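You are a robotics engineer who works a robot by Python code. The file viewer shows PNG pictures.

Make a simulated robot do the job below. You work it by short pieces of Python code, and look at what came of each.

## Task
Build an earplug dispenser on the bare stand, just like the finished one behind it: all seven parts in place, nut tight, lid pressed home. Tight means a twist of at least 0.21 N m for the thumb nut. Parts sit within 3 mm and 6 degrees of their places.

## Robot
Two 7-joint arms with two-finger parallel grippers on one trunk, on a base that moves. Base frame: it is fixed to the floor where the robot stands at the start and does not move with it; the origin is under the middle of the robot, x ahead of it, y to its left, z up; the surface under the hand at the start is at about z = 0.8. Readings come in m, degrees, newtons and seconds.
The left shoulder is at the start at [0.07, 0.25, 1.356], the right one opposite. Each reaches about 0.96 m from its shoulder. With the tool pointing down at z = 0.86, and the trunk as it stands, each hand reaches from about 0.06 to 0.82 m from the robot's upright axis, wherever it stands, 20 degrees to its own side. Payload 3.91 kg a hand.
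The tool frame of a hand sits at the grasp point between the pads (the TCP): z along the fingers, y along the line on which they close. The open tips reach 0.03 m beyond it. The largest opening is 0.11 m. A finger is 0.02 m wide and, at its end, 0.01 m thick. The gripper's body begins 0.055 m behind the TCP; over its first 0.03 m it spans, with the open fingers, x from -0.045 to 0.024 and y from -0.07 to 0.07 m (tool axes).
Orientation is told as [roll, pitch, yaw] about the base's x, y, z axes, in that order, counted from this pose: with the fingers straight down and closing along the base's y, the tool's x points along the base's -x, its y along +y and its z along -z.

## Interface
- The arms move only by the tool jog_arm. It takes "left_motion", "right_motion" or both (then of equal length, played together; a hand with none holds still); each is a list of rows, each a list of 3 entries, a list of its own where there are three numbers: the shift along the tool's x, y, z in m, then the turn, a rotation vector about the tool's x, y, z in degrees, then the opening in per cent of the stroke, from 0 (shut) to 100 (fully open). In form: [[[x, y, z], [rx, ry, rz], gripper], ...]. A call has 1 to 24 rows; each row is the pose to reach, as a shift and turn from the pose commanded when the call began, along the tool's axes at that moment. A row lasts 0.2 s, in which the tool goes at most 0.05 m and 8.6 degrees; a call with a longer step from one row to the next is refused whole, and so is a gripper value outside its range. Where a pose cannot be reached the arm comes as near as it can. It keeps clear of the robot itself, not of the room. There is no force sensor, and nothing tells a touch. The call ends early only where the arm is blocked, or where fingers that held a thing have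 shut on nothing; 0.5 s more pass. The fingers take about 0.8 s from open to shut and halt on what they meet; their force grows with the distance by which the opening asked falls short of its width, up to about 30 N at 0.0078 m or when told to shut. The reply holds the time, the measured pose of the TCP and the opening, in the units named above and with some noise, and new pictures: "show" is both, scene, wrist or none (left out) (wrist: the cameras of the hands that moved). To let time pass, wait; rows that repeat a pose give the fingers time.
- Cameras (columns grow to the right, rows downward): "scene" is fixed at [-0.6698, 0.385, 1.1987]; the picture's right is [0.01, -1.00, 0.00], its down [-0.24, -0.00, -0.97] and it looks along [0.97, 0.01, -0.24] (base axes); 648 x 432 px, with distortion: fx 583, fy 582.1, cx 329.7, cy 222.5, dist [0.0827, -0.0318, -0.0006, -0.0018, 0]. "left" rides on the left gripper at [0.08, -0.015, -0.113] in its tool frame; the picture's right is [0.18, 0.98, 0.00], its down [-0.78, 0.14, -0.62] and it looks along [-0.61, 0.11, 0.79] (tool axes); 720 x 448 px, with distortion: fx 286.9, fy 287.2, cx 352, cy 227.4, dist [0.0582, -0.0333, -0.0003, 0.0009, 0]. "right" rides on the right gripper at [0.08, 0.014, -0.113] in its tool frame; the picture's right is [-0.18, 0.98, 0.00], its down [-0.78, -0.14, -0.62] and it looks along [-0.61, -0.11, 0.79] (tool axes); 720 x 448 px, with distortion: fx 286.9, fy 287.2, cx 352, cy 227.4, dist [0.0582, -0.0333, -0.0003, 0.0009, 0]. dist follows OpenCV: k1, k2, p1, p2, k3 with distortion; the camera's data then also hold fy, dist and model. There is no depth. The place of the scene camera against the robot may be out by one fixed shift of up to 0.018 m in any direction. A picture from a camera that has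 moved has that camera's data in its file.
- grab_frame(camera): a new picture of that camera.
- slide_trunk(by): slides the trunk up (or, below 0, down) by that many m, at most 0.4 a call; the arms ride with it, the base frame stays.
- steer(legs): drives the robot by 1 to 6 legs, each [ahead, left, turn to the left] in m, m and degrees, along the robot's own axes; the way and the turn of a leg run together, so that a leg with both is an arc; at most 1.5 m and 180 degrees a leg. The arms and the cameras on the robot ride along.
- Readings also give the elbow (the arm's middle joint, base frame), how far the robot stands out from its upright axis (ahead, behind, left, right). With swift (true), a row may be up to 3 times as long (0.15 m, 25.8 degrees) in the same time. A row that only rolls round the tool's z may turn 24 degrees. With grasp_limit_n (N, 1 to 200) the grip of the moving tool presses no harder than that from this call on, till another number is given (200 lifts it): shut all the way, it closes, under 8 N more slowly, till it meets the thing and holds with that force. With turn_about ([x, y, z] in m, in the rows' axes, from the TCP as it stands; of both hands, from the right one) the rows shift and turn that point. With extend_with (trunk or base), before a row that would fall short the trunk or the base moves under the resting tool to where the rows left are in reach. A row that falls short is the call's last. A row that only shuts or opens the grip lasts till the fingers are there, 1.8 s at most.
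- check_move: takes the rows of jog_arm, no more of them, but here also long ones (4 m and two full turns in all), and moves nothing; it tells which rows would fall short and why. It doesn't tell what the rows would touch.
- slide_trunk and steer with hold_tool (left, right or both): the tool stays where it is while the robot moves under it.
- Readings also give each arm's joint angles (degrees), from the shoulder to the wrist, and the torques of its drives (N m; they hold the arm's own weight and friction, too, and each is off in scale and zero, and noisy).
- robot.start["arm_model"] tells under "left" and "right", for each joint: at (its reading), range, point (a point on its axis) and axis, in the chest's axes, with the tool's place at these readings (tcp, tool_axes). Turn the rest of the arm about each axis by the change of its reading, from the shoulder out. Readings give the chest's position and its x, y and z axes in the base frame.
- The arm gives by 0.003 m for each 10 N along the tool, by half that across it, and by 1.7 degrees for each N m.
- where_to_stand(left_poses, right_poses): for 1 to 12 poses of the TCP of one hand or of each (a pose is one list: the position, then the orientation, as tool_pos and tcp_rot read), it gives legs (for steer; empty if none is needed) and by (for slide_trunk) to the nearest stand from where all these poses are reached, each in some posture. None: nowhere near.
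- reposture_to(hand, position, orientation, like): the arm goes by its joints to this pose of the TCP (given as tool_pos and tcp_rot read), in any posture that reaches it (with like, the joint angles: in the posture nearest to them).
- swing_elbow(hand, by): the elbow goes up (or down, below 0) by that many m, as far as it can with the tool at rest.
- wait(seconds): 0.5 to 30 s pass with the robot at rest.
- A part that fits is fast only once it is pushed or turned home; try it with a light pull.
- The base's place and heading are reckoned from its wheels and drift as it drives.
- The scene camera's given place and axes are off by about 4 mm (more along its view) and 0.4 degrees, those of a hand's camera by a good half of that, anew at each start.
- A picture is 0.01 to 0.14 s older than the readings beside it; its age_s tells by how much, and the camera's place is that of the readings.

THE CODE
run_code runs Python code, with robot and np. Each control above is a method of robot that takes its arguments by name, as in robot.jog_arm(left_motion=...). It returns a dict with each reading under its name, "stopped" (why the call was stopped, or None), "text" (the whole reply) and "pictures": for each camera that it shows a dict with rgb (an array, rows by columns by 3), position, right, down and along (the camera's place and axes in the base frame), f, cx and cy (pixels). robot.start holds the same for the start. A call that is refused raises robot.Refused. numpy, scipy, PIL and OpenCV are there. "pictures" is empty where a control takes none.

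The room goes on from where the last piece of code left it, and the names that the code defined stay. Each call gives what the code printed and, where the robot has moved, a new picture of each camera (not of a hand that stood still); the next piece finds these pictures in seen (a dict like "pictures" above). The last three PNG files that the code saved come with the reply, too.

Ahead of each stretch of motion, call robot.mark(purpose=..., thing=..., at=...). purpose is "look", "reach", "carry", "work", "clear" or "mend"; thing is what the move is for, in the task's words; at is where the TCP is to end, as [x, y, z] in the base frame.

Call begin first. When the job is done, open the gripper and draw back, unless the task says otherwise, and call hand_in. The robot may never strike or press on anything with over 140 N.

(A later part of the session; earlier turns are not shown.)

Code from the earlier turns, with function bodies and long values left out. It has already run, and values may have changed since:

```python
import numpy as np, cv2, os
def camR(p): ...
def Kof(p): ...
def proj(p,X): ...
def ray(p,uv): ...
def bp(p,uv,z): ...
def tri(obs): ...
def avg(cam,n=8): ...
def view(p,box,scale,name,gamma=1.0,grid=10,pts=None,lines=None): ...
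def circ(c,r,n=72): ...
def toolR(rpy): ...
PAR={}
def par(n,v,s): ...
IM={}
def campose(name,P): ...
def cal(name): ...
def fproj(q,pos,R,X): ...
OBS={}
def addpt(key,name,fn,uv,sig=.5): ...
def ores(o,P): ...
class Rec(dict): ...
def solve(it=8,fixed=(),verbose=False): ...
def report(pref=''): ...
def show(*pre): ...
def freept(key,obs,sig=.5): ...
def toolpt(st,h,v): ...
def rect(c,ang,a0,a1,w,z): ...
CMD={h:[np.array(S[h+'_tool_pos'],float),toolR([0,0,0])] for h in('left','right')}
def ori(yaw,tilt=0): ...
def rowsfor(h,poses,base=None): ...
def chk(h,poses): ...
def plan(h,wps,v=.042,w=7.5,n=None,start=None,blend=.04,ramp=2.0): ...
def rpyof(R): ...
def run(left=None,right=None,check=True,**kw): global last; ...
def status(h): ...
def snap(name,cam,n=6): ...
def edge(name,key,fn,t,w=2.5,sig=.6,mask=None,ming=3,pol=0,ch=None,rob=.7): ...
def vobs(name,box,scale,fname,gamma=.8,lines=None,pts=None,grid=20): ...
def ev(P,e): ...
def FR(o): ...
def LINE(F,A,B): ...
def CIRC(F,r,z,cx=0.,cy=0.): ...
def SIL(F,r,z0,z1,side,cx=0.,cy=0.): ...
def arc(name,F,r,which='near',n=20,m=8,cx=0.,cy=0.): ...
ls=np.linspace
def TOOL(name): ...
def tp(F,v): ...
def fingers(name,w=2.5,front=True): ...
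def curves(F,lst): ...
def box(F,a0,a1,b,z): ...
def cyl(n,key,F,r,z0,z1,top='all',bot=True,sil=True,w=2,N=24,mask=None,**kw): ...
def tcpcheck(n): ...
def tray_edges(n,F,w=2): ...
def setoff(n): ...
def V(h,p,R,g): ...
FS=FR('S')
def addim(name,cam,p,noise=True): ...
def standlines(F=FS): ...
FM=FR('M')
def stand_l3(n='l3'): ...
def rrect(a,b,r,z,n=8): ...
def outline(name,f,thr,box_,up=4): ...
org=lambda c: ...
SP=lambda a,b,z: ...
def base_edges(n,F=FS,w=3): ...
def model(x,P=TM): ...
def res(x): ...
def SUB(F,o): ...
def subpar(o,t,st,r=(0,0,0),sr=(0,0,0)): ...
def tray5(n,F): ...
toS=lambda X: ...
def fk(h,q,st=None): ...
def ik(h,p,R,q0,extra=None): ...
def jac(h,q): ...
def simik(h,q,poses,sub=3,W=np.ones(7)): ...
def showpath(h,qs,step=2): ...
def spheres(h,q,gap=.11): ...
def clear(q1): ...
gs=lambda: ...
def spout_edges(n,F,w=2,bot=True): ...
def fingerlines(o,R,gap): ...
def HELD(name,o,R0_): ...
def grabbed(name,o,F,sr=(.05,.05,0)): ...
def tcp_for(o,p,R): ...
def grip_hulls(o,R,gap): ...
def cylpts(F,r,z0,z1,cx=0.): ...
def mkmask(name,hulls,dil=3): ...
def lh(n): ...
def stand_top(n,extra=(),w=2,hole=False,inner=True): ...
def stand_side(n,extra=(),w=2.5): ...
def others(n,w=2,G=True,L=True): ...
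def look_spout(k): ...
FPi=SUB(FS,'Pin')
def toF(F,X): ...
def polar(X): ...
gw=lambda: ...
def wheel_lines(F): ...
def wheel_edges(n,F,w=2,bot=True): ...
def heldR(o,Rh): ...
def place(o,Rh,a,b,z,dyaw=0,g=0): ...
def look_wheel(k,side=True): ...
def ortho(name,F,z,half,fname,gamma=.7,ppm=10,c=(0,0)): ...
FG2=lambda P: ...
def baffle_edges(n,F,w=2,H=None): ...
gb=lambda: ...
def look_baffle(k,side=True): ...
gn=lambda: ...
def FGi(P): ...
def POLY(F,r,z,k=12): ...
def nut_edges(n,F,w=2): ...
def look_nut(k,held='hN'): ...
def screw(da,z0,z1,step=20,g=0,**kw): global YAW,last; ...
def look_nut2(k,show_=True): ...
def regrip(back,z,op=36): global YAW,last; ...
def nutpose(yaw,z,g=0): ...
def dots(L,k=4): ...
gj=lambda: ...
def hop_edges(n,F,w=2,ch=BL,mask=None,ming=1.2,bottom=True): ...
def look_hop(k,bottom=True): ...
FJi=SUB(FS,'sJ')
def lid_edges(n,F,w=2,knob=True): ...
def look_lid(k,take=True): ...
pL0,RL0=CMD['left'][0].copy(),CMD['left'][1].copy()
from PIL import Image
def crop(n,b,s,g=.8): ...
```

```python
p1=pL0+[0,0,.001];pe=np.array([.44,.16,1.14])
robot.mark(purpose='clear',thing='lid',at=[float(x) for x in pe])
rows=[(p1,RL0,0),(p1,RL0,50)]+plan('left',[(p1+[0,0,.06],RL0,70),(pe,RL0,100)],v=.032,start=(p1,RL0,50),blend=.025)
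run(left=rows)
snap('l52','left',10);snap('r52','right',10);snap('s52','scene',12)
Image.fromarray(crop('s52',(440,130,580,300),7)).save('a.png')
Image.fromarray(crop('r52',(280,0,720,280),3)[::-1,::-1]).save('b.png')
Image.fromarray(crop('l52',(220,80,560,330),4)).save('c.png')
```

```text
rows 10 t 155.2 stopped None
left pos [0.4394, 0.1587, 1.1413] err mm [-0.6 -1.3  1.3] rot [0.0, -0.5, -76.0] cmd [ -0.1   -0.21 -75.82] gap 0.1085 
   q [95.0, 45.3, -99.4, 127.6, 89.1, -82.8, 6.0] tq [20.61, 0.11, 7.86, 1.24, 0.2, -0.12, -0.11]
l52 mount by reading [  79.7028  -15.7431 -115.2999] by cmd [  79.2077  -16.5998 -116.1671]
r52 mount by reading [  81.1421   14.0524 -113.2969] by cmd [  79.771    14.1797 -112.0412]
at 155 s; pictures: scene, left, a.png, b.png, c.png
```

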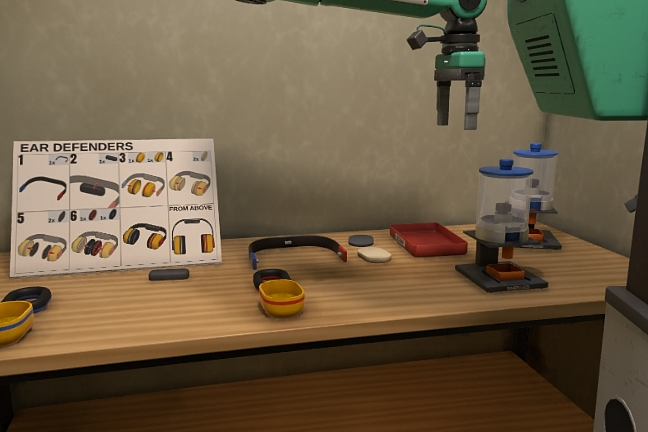

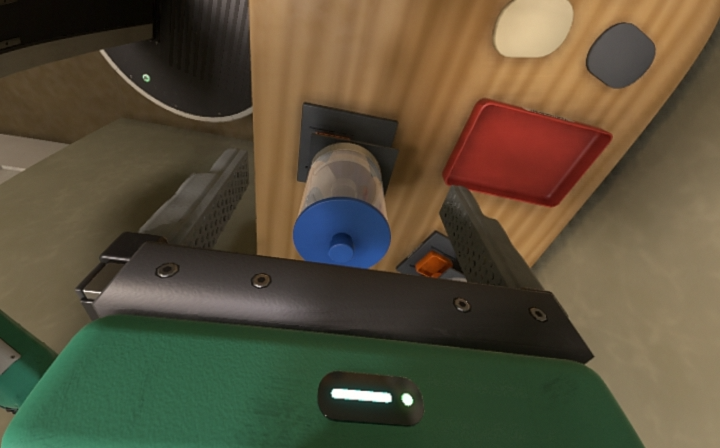

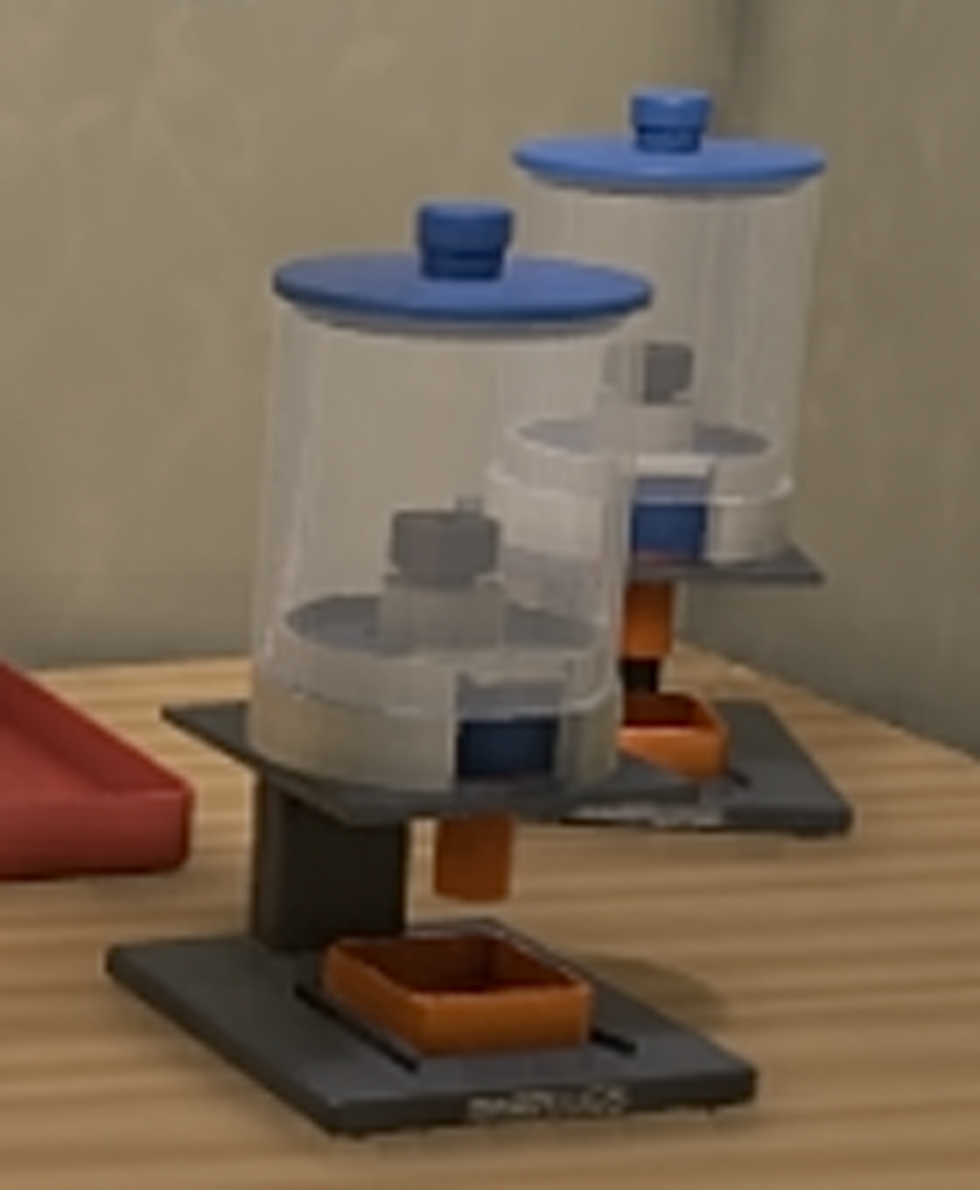

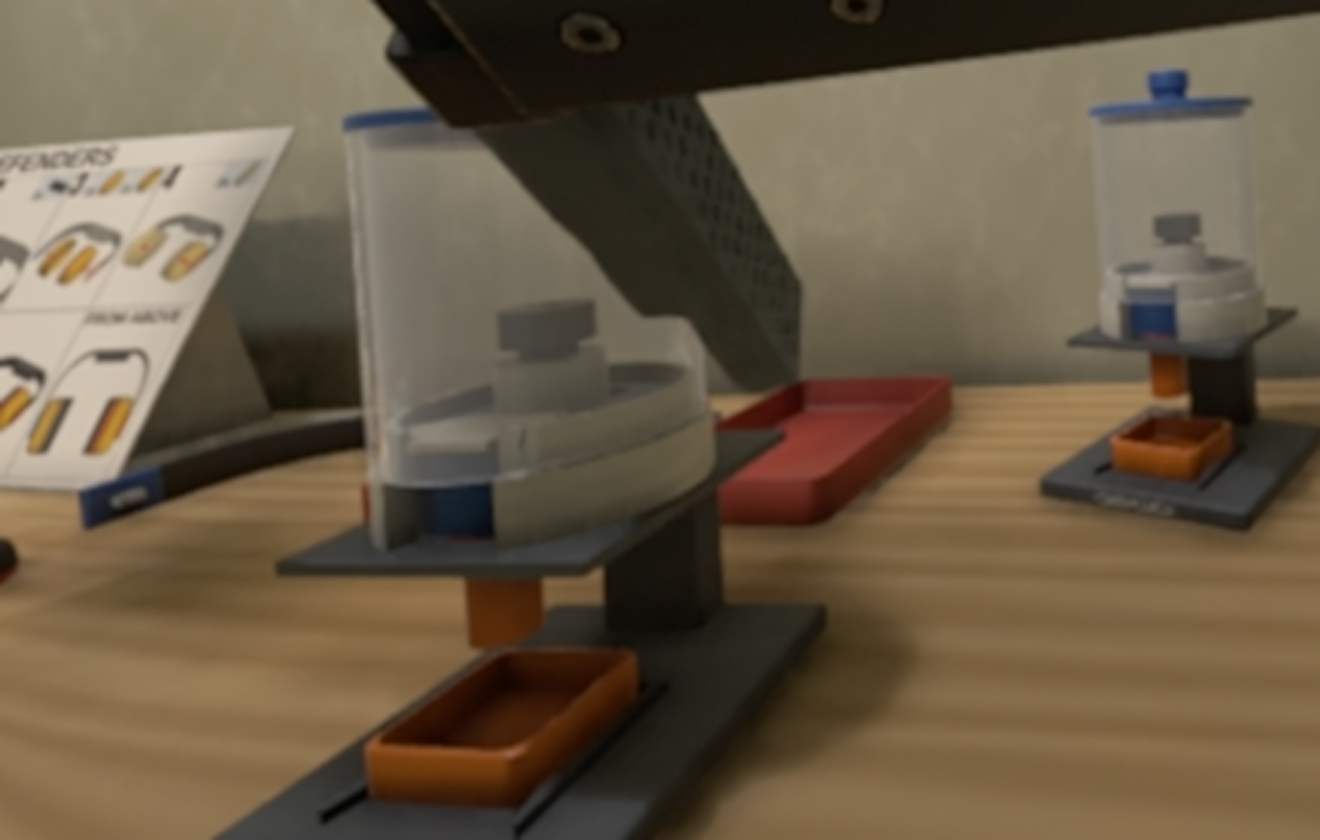

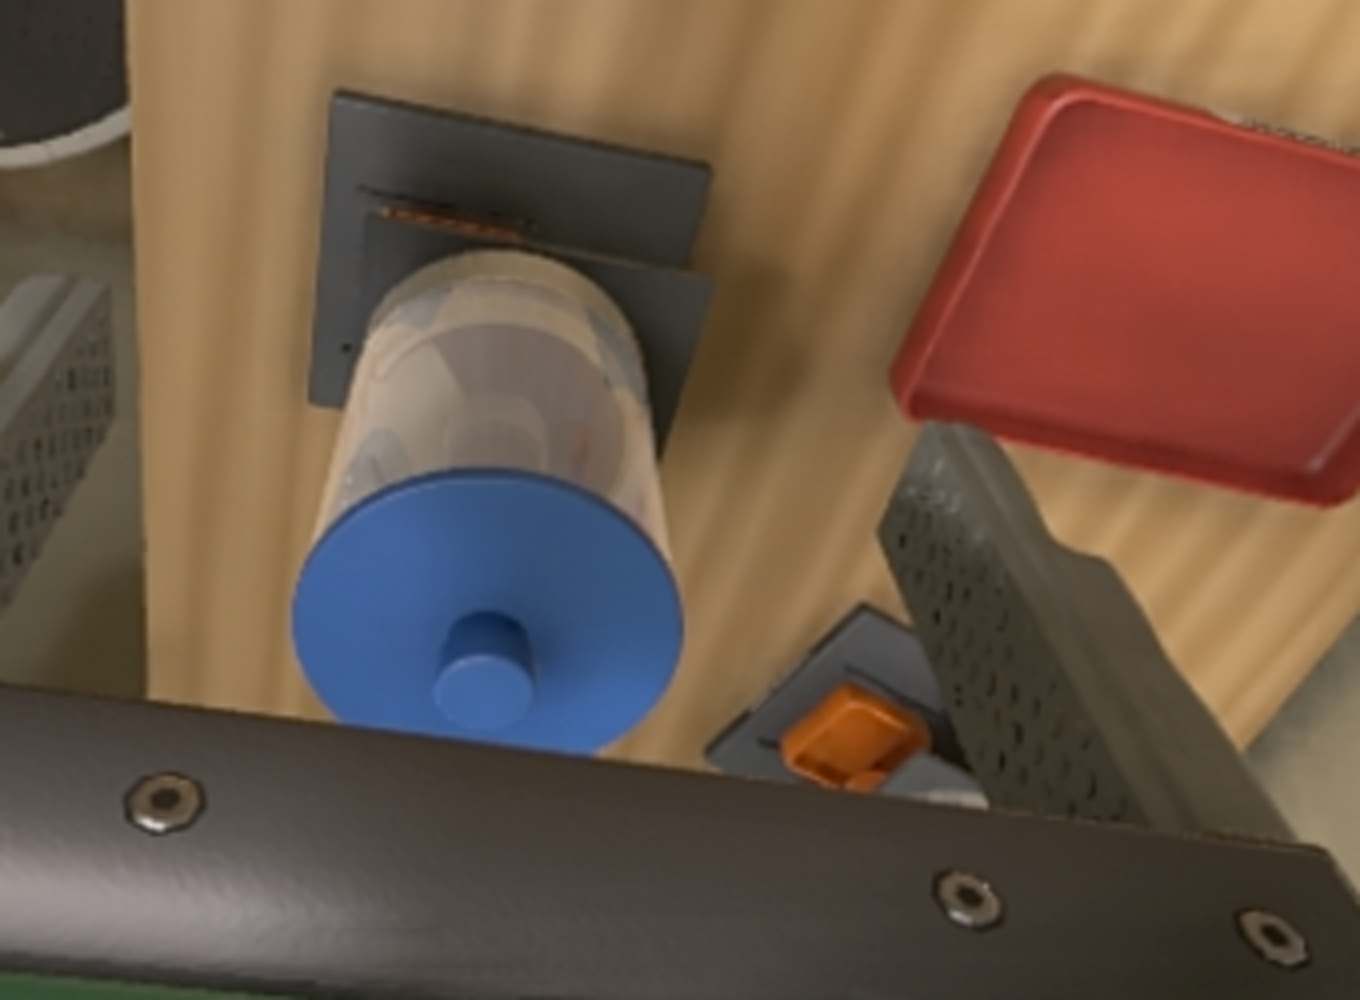

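```python
subpar('sL',[0,0,.2145],(.002,.002,.003),sr=(.01,.01,0));FLi=SUB(FS,'sL')
l,r='l52','r52'
for w in(3,1.5,1.2):
    ex=[cylpts(FLi,'Lr',0,'Lh'),cylpts(FJi,'Jr',0,'Jh')]
    stand_top(l,ex,w,inner=False);lid_edges(l,FLi,w);stand_side(r,[cylpts(FGi,'Gr',0,'Gh'),cylpts(FS,'Nr',.14,.158),cylpts(FPi,'Pr',0,.03)],w);solve(4)
show('sL_')
def ov(F):return np.vstack([dots(curves(F,[('Lr',.225),('Lk',.2448),('Jr',.1125)]),4)])
view(cal('s52'),(440,130,580,300),7,'a.png',.8,0,pts=np.vstack([ov(FS),ov(FM)]))
s0=robot.start['pictures']['scene']['rgb'];s1=np.asarray(IM['s52']['rgb']).astype(np.uint8)
Image.fromarray(cv2.resize(np.vstack([s0[130:360],s1[130:360]]),None,fx=2.2,fy=2.2,interpolation=cv2.INTER_CUBIC)).save('b.png')
ks=[k for k in IM if k[0]=='r'];print(ks)
k0=[k for k in ks if k[1:].isdigit() and int(k[1:])>=20][0]
Image.fromarray(np.vstack([crop(n,(440,0,660,110),5)[::-1,::-1] for n in(k0,'r52')])).save('c.png')
```

```text
sL_x=-0.04(0.35); sL_y=-0.96(0.70); sL_z=215.67(0.85); sL_rx=-7.43(8.30); sL_ry=2.19(6.38); sL_rz=0.00(0.00)
['r0', 'r1', 'r7', 'r10', 'r11', 'r12', 'r13', 'r16', 'r17', 'r18', 'r19', 'r20', 'r22', 'r23', 'r24', 'r25', 'r28', 'r29', 'r30', 'r31', 'r32', 'r33', 'r34', 'r35', 'r36', 'r37', 'r38', 'r41', 'r42', 'r43', 'r44', 'r45', 'r46', 'r47', 'r48', 'r49', 'r50', 'r51', 'r52']
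at 155 s; pictures: a.png, b.png, c.png
```

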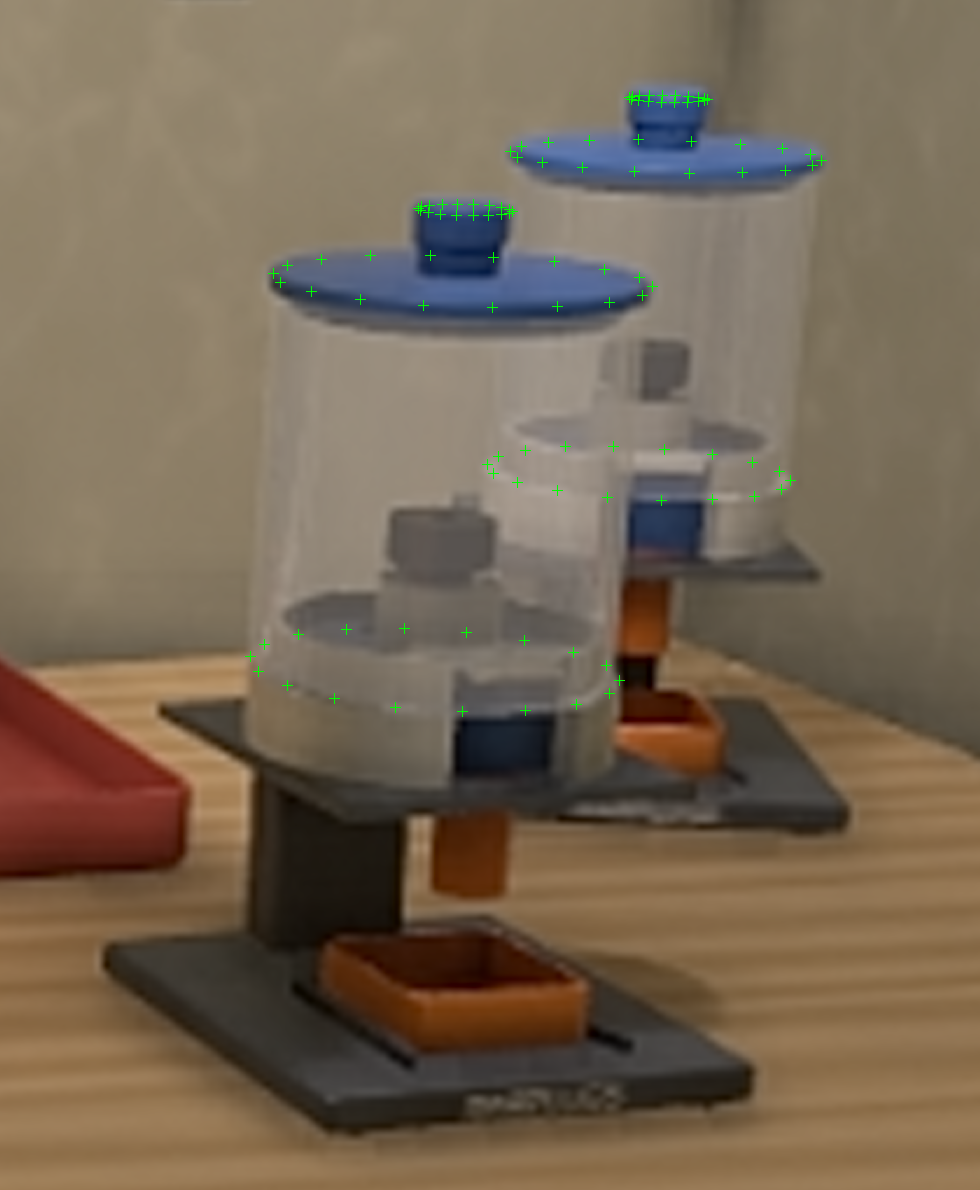

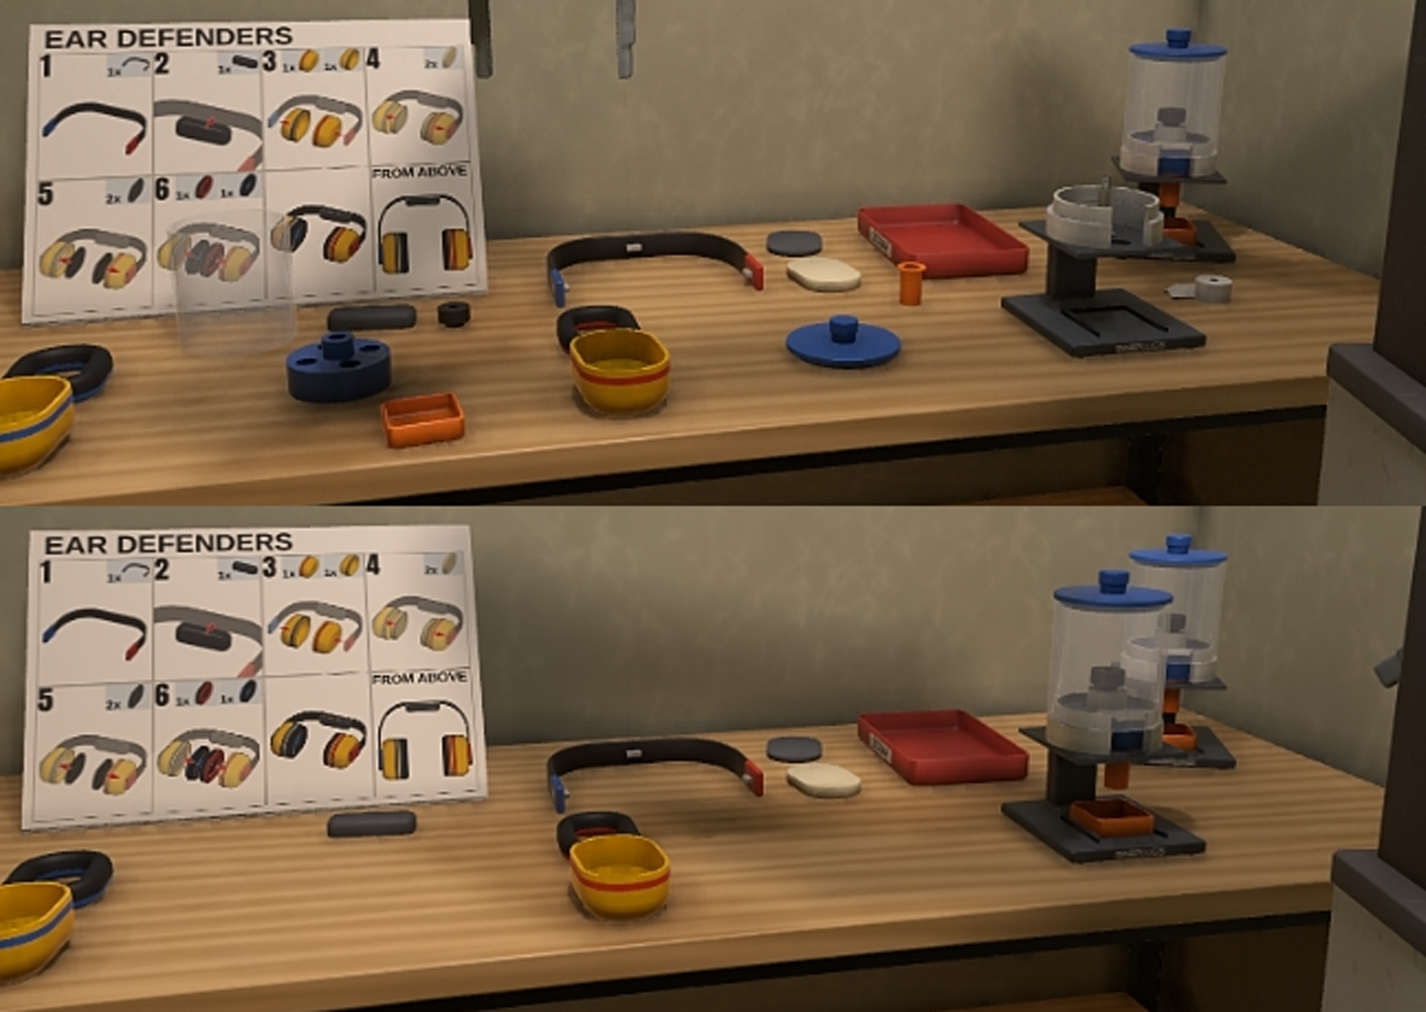

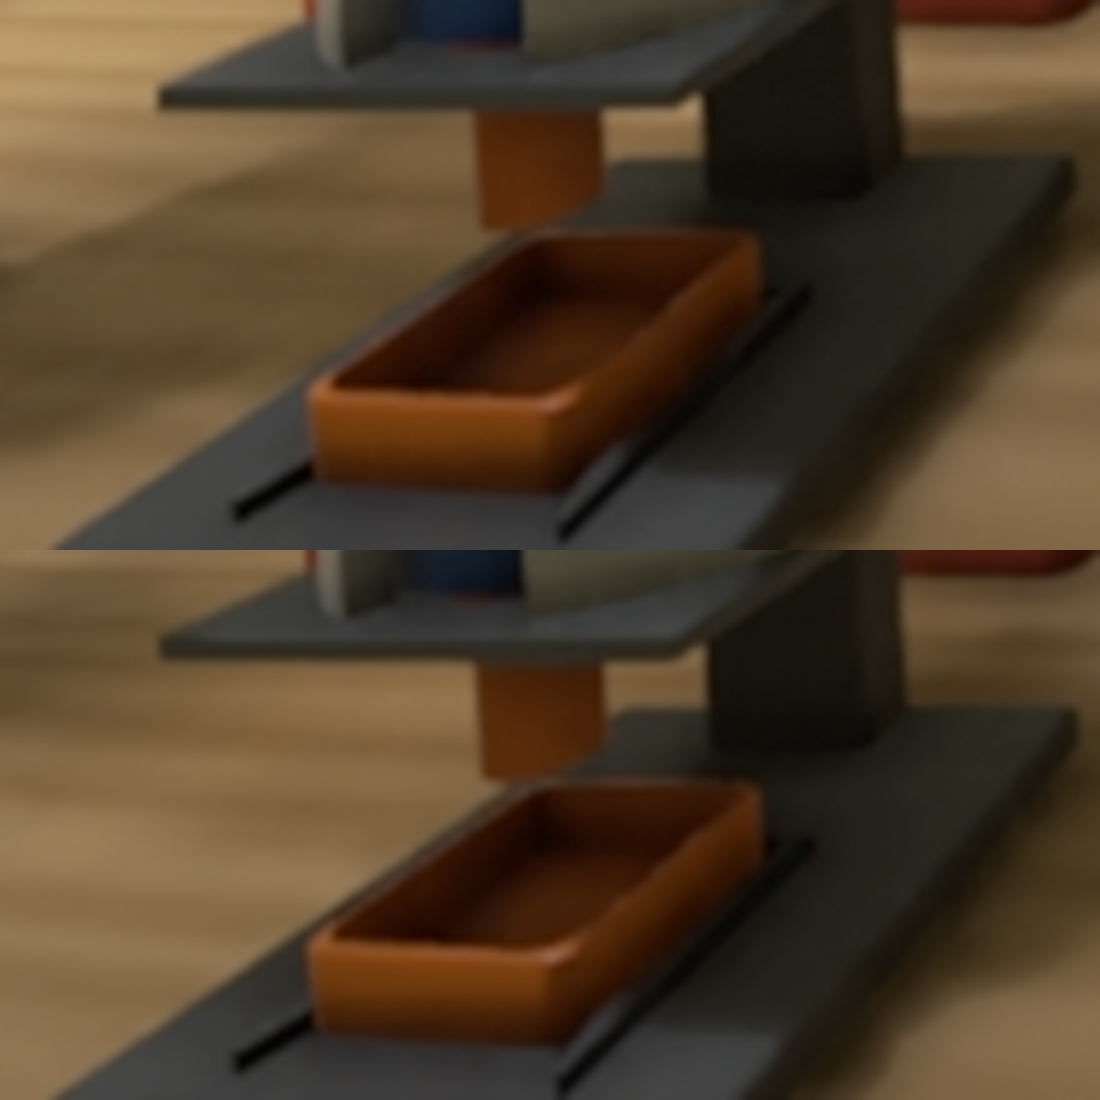

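```python
def rect(F,a,b,z):
    O,R=F(PAR);A,B=PAR['Ta'],PAR['Tb'];t=np.linspace(-.8,.8,5)
    P=np.vstack([np.c_[a+t*A,b+0*t+s*B,z+0*t] for s in(-1,1)]+[np.c_[a+0*t+s*A,b+t*B,z+0*t] for s in(-1,1)])
    return O+P@R.T
def base(F):
    O,R=F(PAR);return O+np.array([[PAR['Ba0'],s*PAR['Bb'],PAR['Bz']] for s in np.linspace(-1,1,5)])@R.T
zt=PAR['Bz']+PAR['Th'];print(zt)
ims=[]
for n in('r52','l47','l48'):
    q=cal(n);u=proj(q,rect(FM,-.0226,0,zt)).mean(0).astype(int)
    view(q,(u[0]-45,u[1]-35,u[0]+45,u[1]+35),7,'t.png',.75,0,pts=np.vstack([rect(FM,-.0226,0,zt),base(FM)]));ims.append(np.array(Image.open('t.png').convert('RGB')))
q=cal('s52');u=proj(q,rect(FS,-.0226,0,zt)).mean(0).astype(int)
view(q,(u[0]-35,u[1]-48,u[0]+55,u[1]+22),7,'t.png',.75,0,pts=np.vstack([rect(FM,-.0226,0,zt),base(FM),rect(FS,-.0226,0,zt),base(FS)]));ims.append(np.array(Image.open('t.png').convert('RGB')))
import os;os.remove('t.png')
Image.fromarray(np.vstack([np.hstack(ims[:2]),np.hstack(ims[2:])])).save('a.png')
```

```text
0.029831581584910564
at 155 s; pictures: a.png
```

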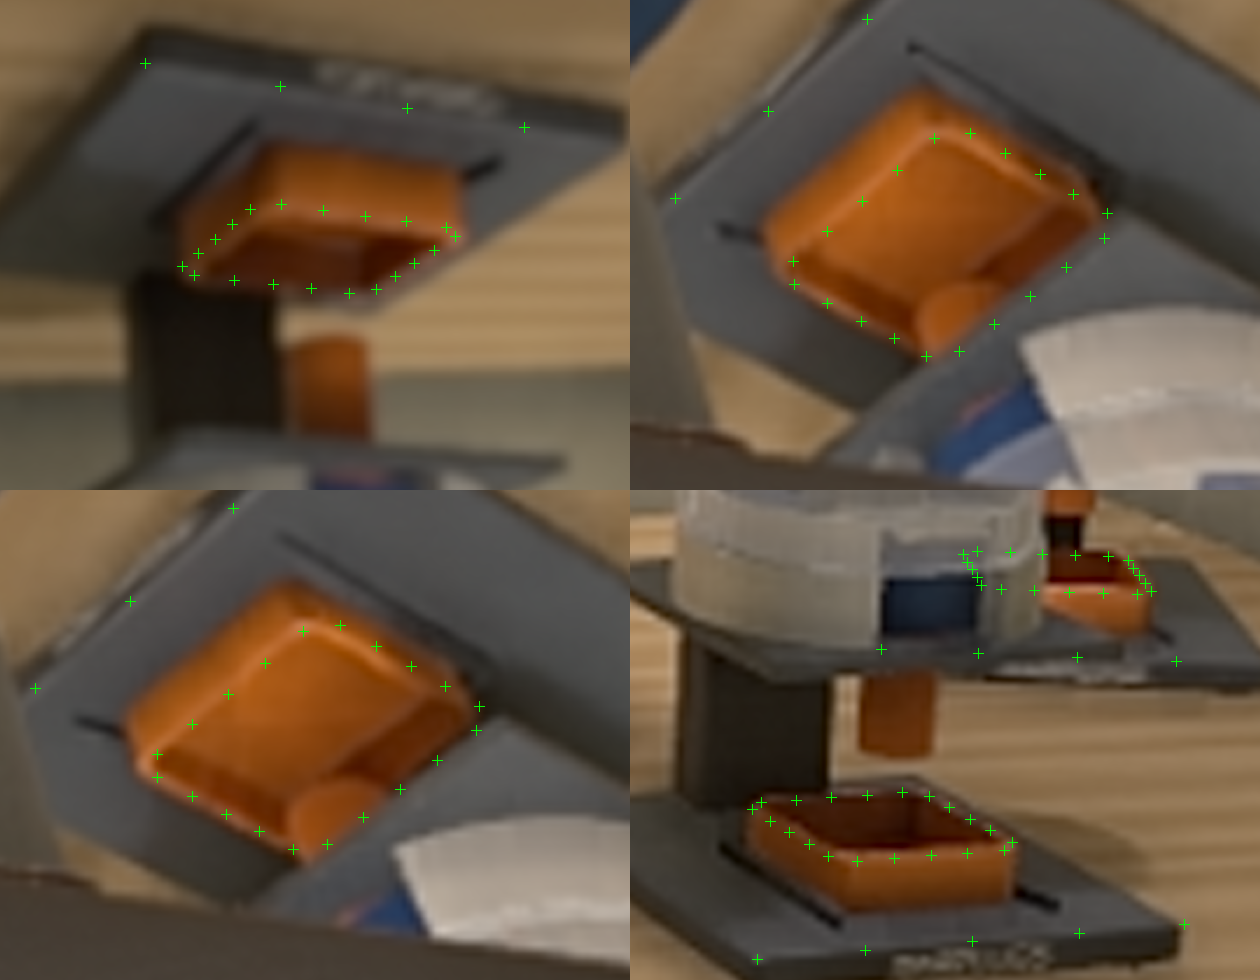

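```python
show('B','D');print([k for k in OBS if 'M' in k[1]][:60])
# which stored left pictures see the model's tray
good=[]
for n in IM:
    if n[0]!='l':continue
    try:
        q=cal(n);P=rect(FM,-.0226,0,zt);Xc=(P-q['position'])@camR(q).T
        if (Xc[:,2]<.05).any():continue
        u=proj(q,P)
        if not((u[:,0]>30)&(u[:,0]<690)&(u[:,1]>30)&(u[:,1]<420)).all():continue
        m=mkmask(n,lh(n));v=np.mean([m(x) for x in u])
        if v>.7:good.append(n);print(n,round(v,2),u.mean(0),np.linalg.norm(Xc.mean(0)),q['position'])
    except Exception as e:print(n,e)
```

```text
Ba0=-74.21(0.09); Ba1=69.46(0.19); Bb=64.34(0.07); Bz=12.70(0.10); Da0=-52.76(0.06); Da1=63.90(0.07); Db=52.79(0.05); Dz=89.70(0.14); Dt=4.39(0.10)
[]
l3 1.0 [207.6155 161.0344] 0.5416077634349955 [ 0.2172 -0.0376  0.9239]
l4 1.0 [173.6764 190.7049] 0.4575919495408803 [ 0.2996 -0.0098  0.8604]
l5 1.0 [173.5236 192.1028] 0.45546189801522013 [ 0.3021 -0.0084  0.8618]
l6 1.0 [198.7767 174.8025] 0.5220071421989079 [ 0.2351 -0.0239  0.8975]
l47 0.9 [463.4637 248.3359] 0.5169992645467221 [0.4463 0.1193 1.189 ]
l48 0.9 [466.1644 255.7137] 0.5054734859703026 [0.4446 0.1206 1.1698]
l49 0.9 [466.27   255.6849] 0.5047650571213969 [0.4441 0.1202 1.1685]
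l50 0.9 [465.9253 255.9963] 0.5056188387440751 [0.4454 0.1204 1.1708]
l51 0.85 [465.5634 256.6108] 0.5051070579633673 [0.4448 0.1217 1.1688]
at 155 s; pictures: none, as the robot has not moved
```

```python
par('mTa',-.0226,.005);par('mTb',0,.002)
par('sTa',-.0226,.005);par('sTb',.001,.002)
OR=[1,-.5,-1]
def tray_edges(n,F,pa,pb,w,m,left=True):
    def FT_(P):
        O,R=F(P);return O+R@np.array([P[pa],P[pb],P['Bz']]),R
    edge(n,'x'+pa+'fb',LINE(FT_,['-Ta','-Tb',0],['-Ta','Tb',0]),ls(.15,.85,10),w,ch=OR,mask=m,ming=5)
    return FT_
def base_edges(n,F,tag,w,m):
    edge(n,'x'+tag+'Df',LINE(F,['Da0','-Db','Dz-Dt'],['Da0','Db','Dz-Dt']),ls(.05,.95,16),w,mask=m,ming=5)
ims=[]
for n in('l4','l5','l47','l50'):
    q=cal(n);u=proj(q,rect(FM,-.0226,0,zt)).mean(0).astype(int)
    view(q,(u[0]-50,u[1]-45,u[0]+50,u[1]+45),7,'t.png',.75,0,pts=np.vstack([rect(FM,-.0226,0,zt),rect(FM,-.0226,0,PAR['Bz'])[10:15],base(FM)]));ims.append(np.array(Image.open('t.png').convert('RGB')))
os.remove('t.png')
Image.fromarray(np.vstack([np.hstack(ims[:2]),np.hstack(ims[2:])])).save('a.png')
ims=[]
for n,F in(('l47',FM),('l50',FM),('r52',FM),('r52',FS)):
    ortho(n,F,'Bz',.05,'t.png',ppm=7,c=(-.045,0));ims.append(np.array(Image.open('t.png').convert('RGB')))
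os.remove('t.png')
Image.fromarray(np.vstack([np.hstack(ims[:2]),np.hstack(ims[2:])])).save('b.png')
```

```text
at 155 s; pictures: a.png, b.png
```

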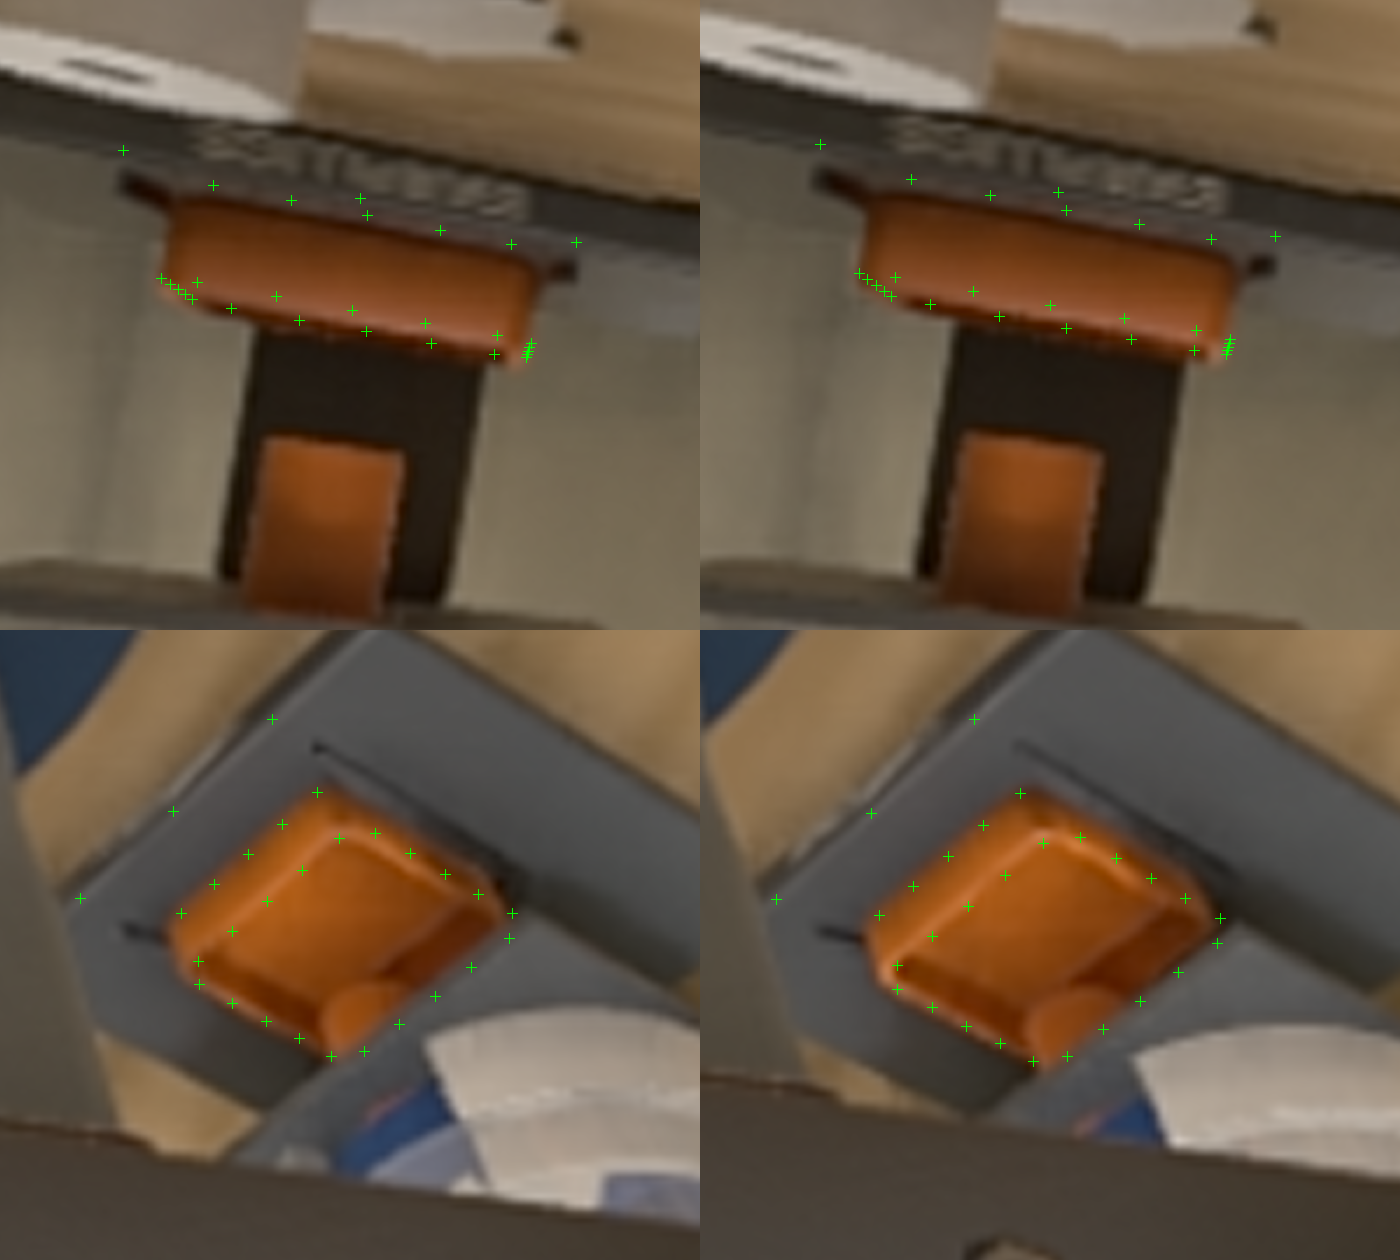

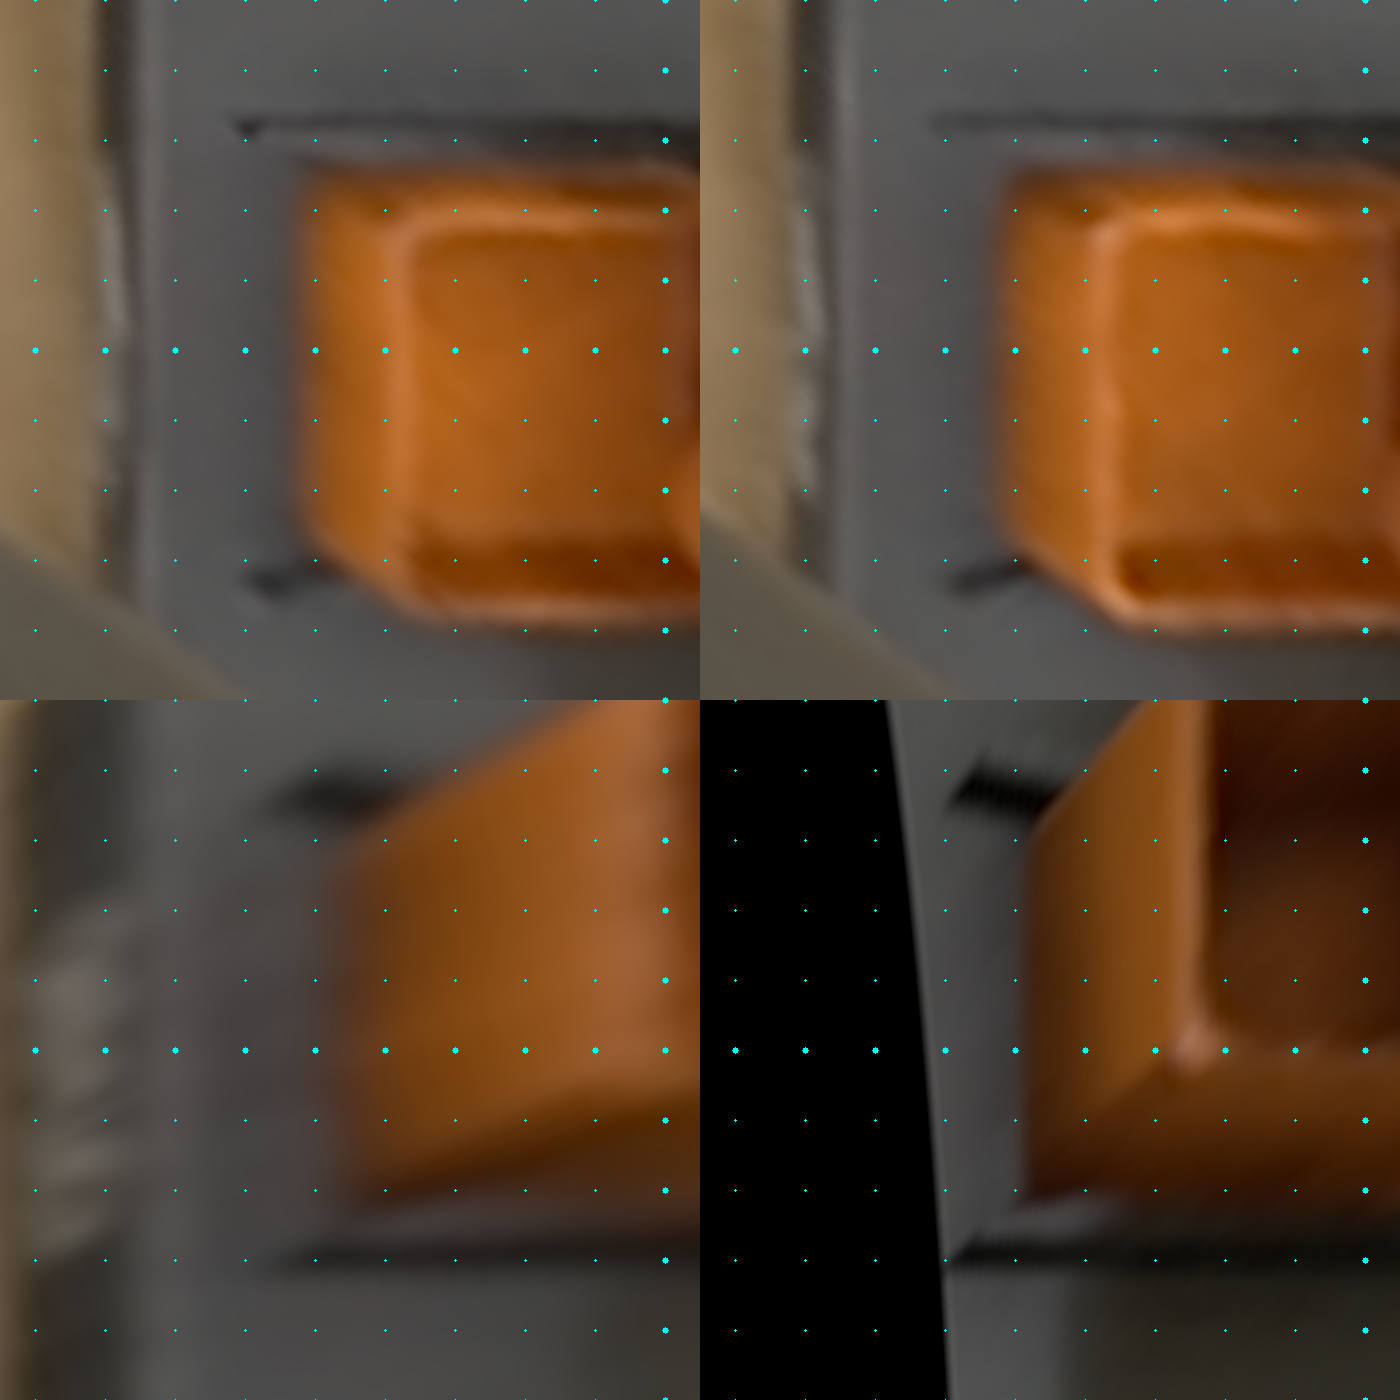

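```python
cands=[]
for n in IM:
    if n[0]!='l' or not n[1:].isdigit() or int(n[1:])<6:continue
    q=cal(n);c=toS(q['position'])[0];P=rect(FS,-.0226,0,PAR['Bz'])[10:15];Xc=(P-q['position'])@camR(q).T
    if (Xc[:,2]<.05).any():continue
    u=proj(q,P)
    if not((u[:,0]>10)&(u[:,0]<710)&(u[:,1]>10)&(u[:,1]<438)).all():continue
    m=mkmask(n,lh(n)+[box(FS,'Da0','Da1','Db','Dz')]);v=np.mean([m(x) for x in u])
    if v>.5:cands.append(n);print(n,v,c)
ims=[]
for n,F in [(n,FS) for n in cands[:5]]+[('l49',FM)]:
    ortho(n,F,'Bz',.055,'t.png',ppm=5,c=(-.035,0));a=np.array(Image.open('t.png').convert('RGB'));cv2.putText(a,n,(5,20),0,.7,(255,255,0),2);ims.append(a)
os.remove('t.png')
while len(ims)<6:ims.append(ims[0]*0)
Image.fromarray(np.vstack([np.hstack(ims[:3]),np.hstack(ims[3:])])).save('b.png')
```

```text
l6 1.0 [-0.2514 -0.0115  0.0966]
l10 1.0 [-0.0731 -0.0154  0.3148]
l11 1.0 [-0.0741 -0.0124  0.2774]
l12 1.0 [-0.0754 -0.0112  0.2652]
l13 1.0 [-0.0746 -0.0148  0.2462]
l16 1.0 [-0.0787 -0.0121  0.3214]
l17 1.0 [-0.0795 -0.0166  0.2957]
l18 1.0 [-0.0791 -0.0152  0.2592]
l19 1.0 [-0.0788 -0.016   0.3026]
at 155 s; pictures: b.png
```

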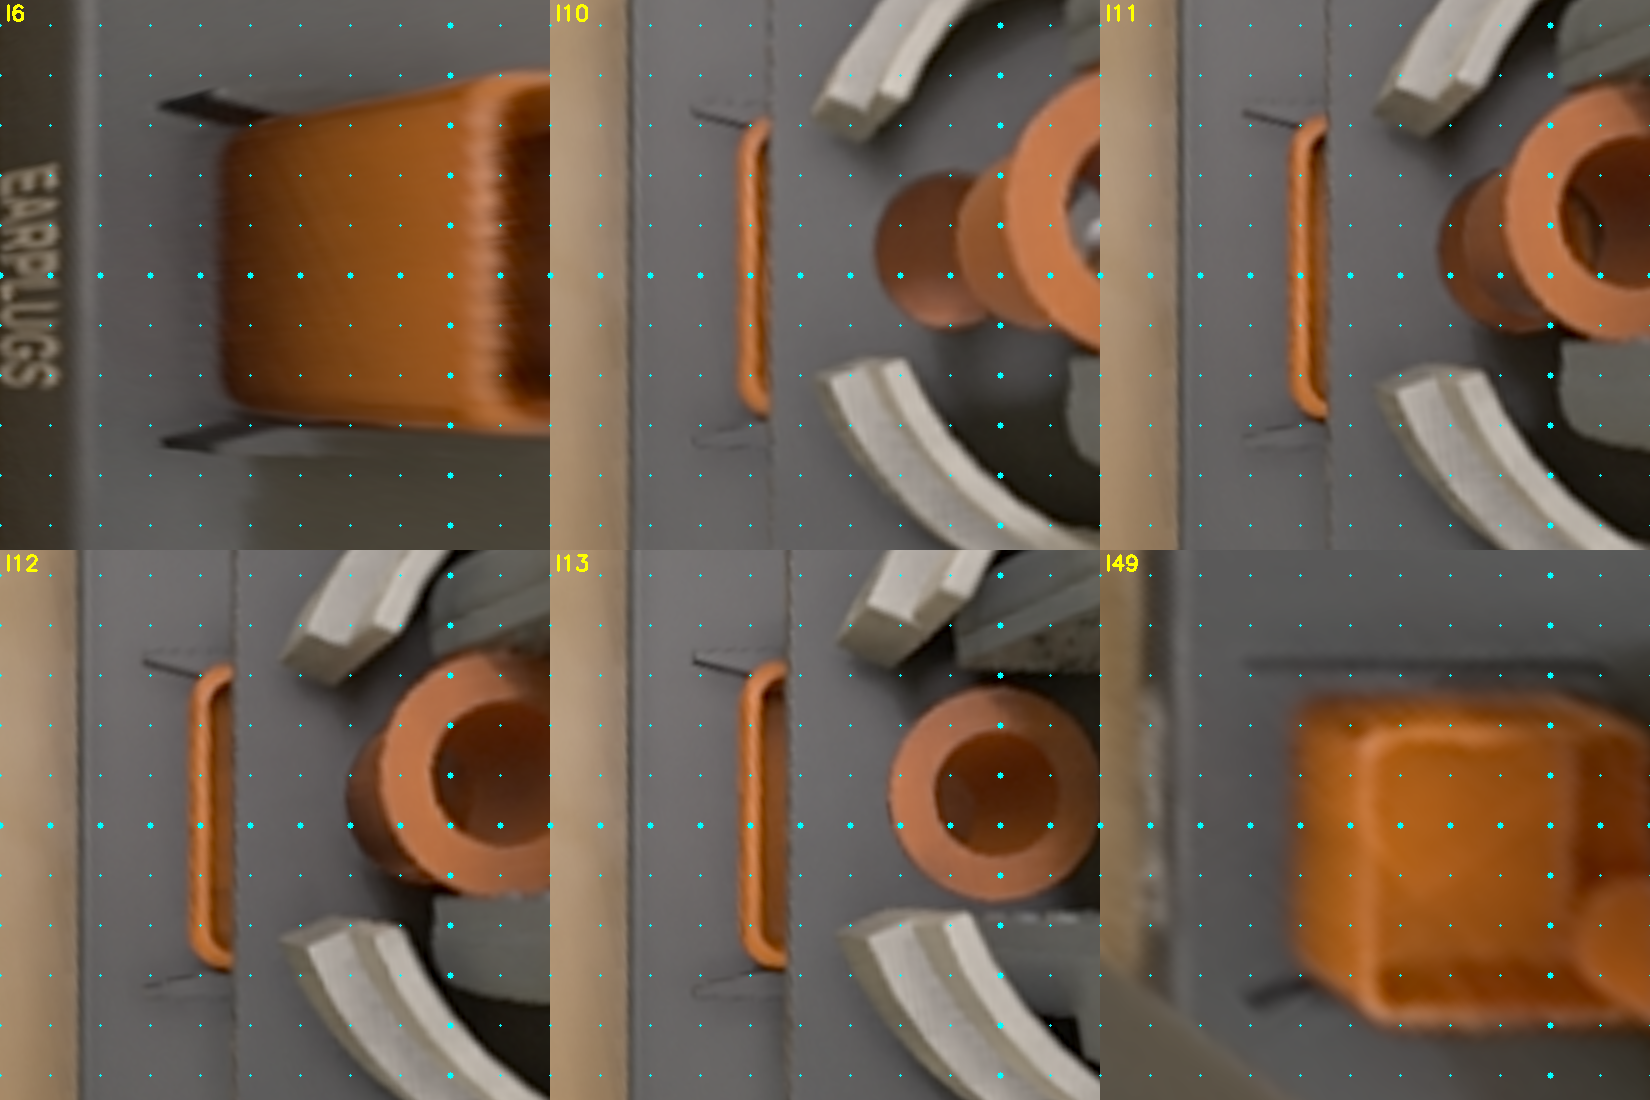

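Request:
hand_in()

```text
Handed in.
```

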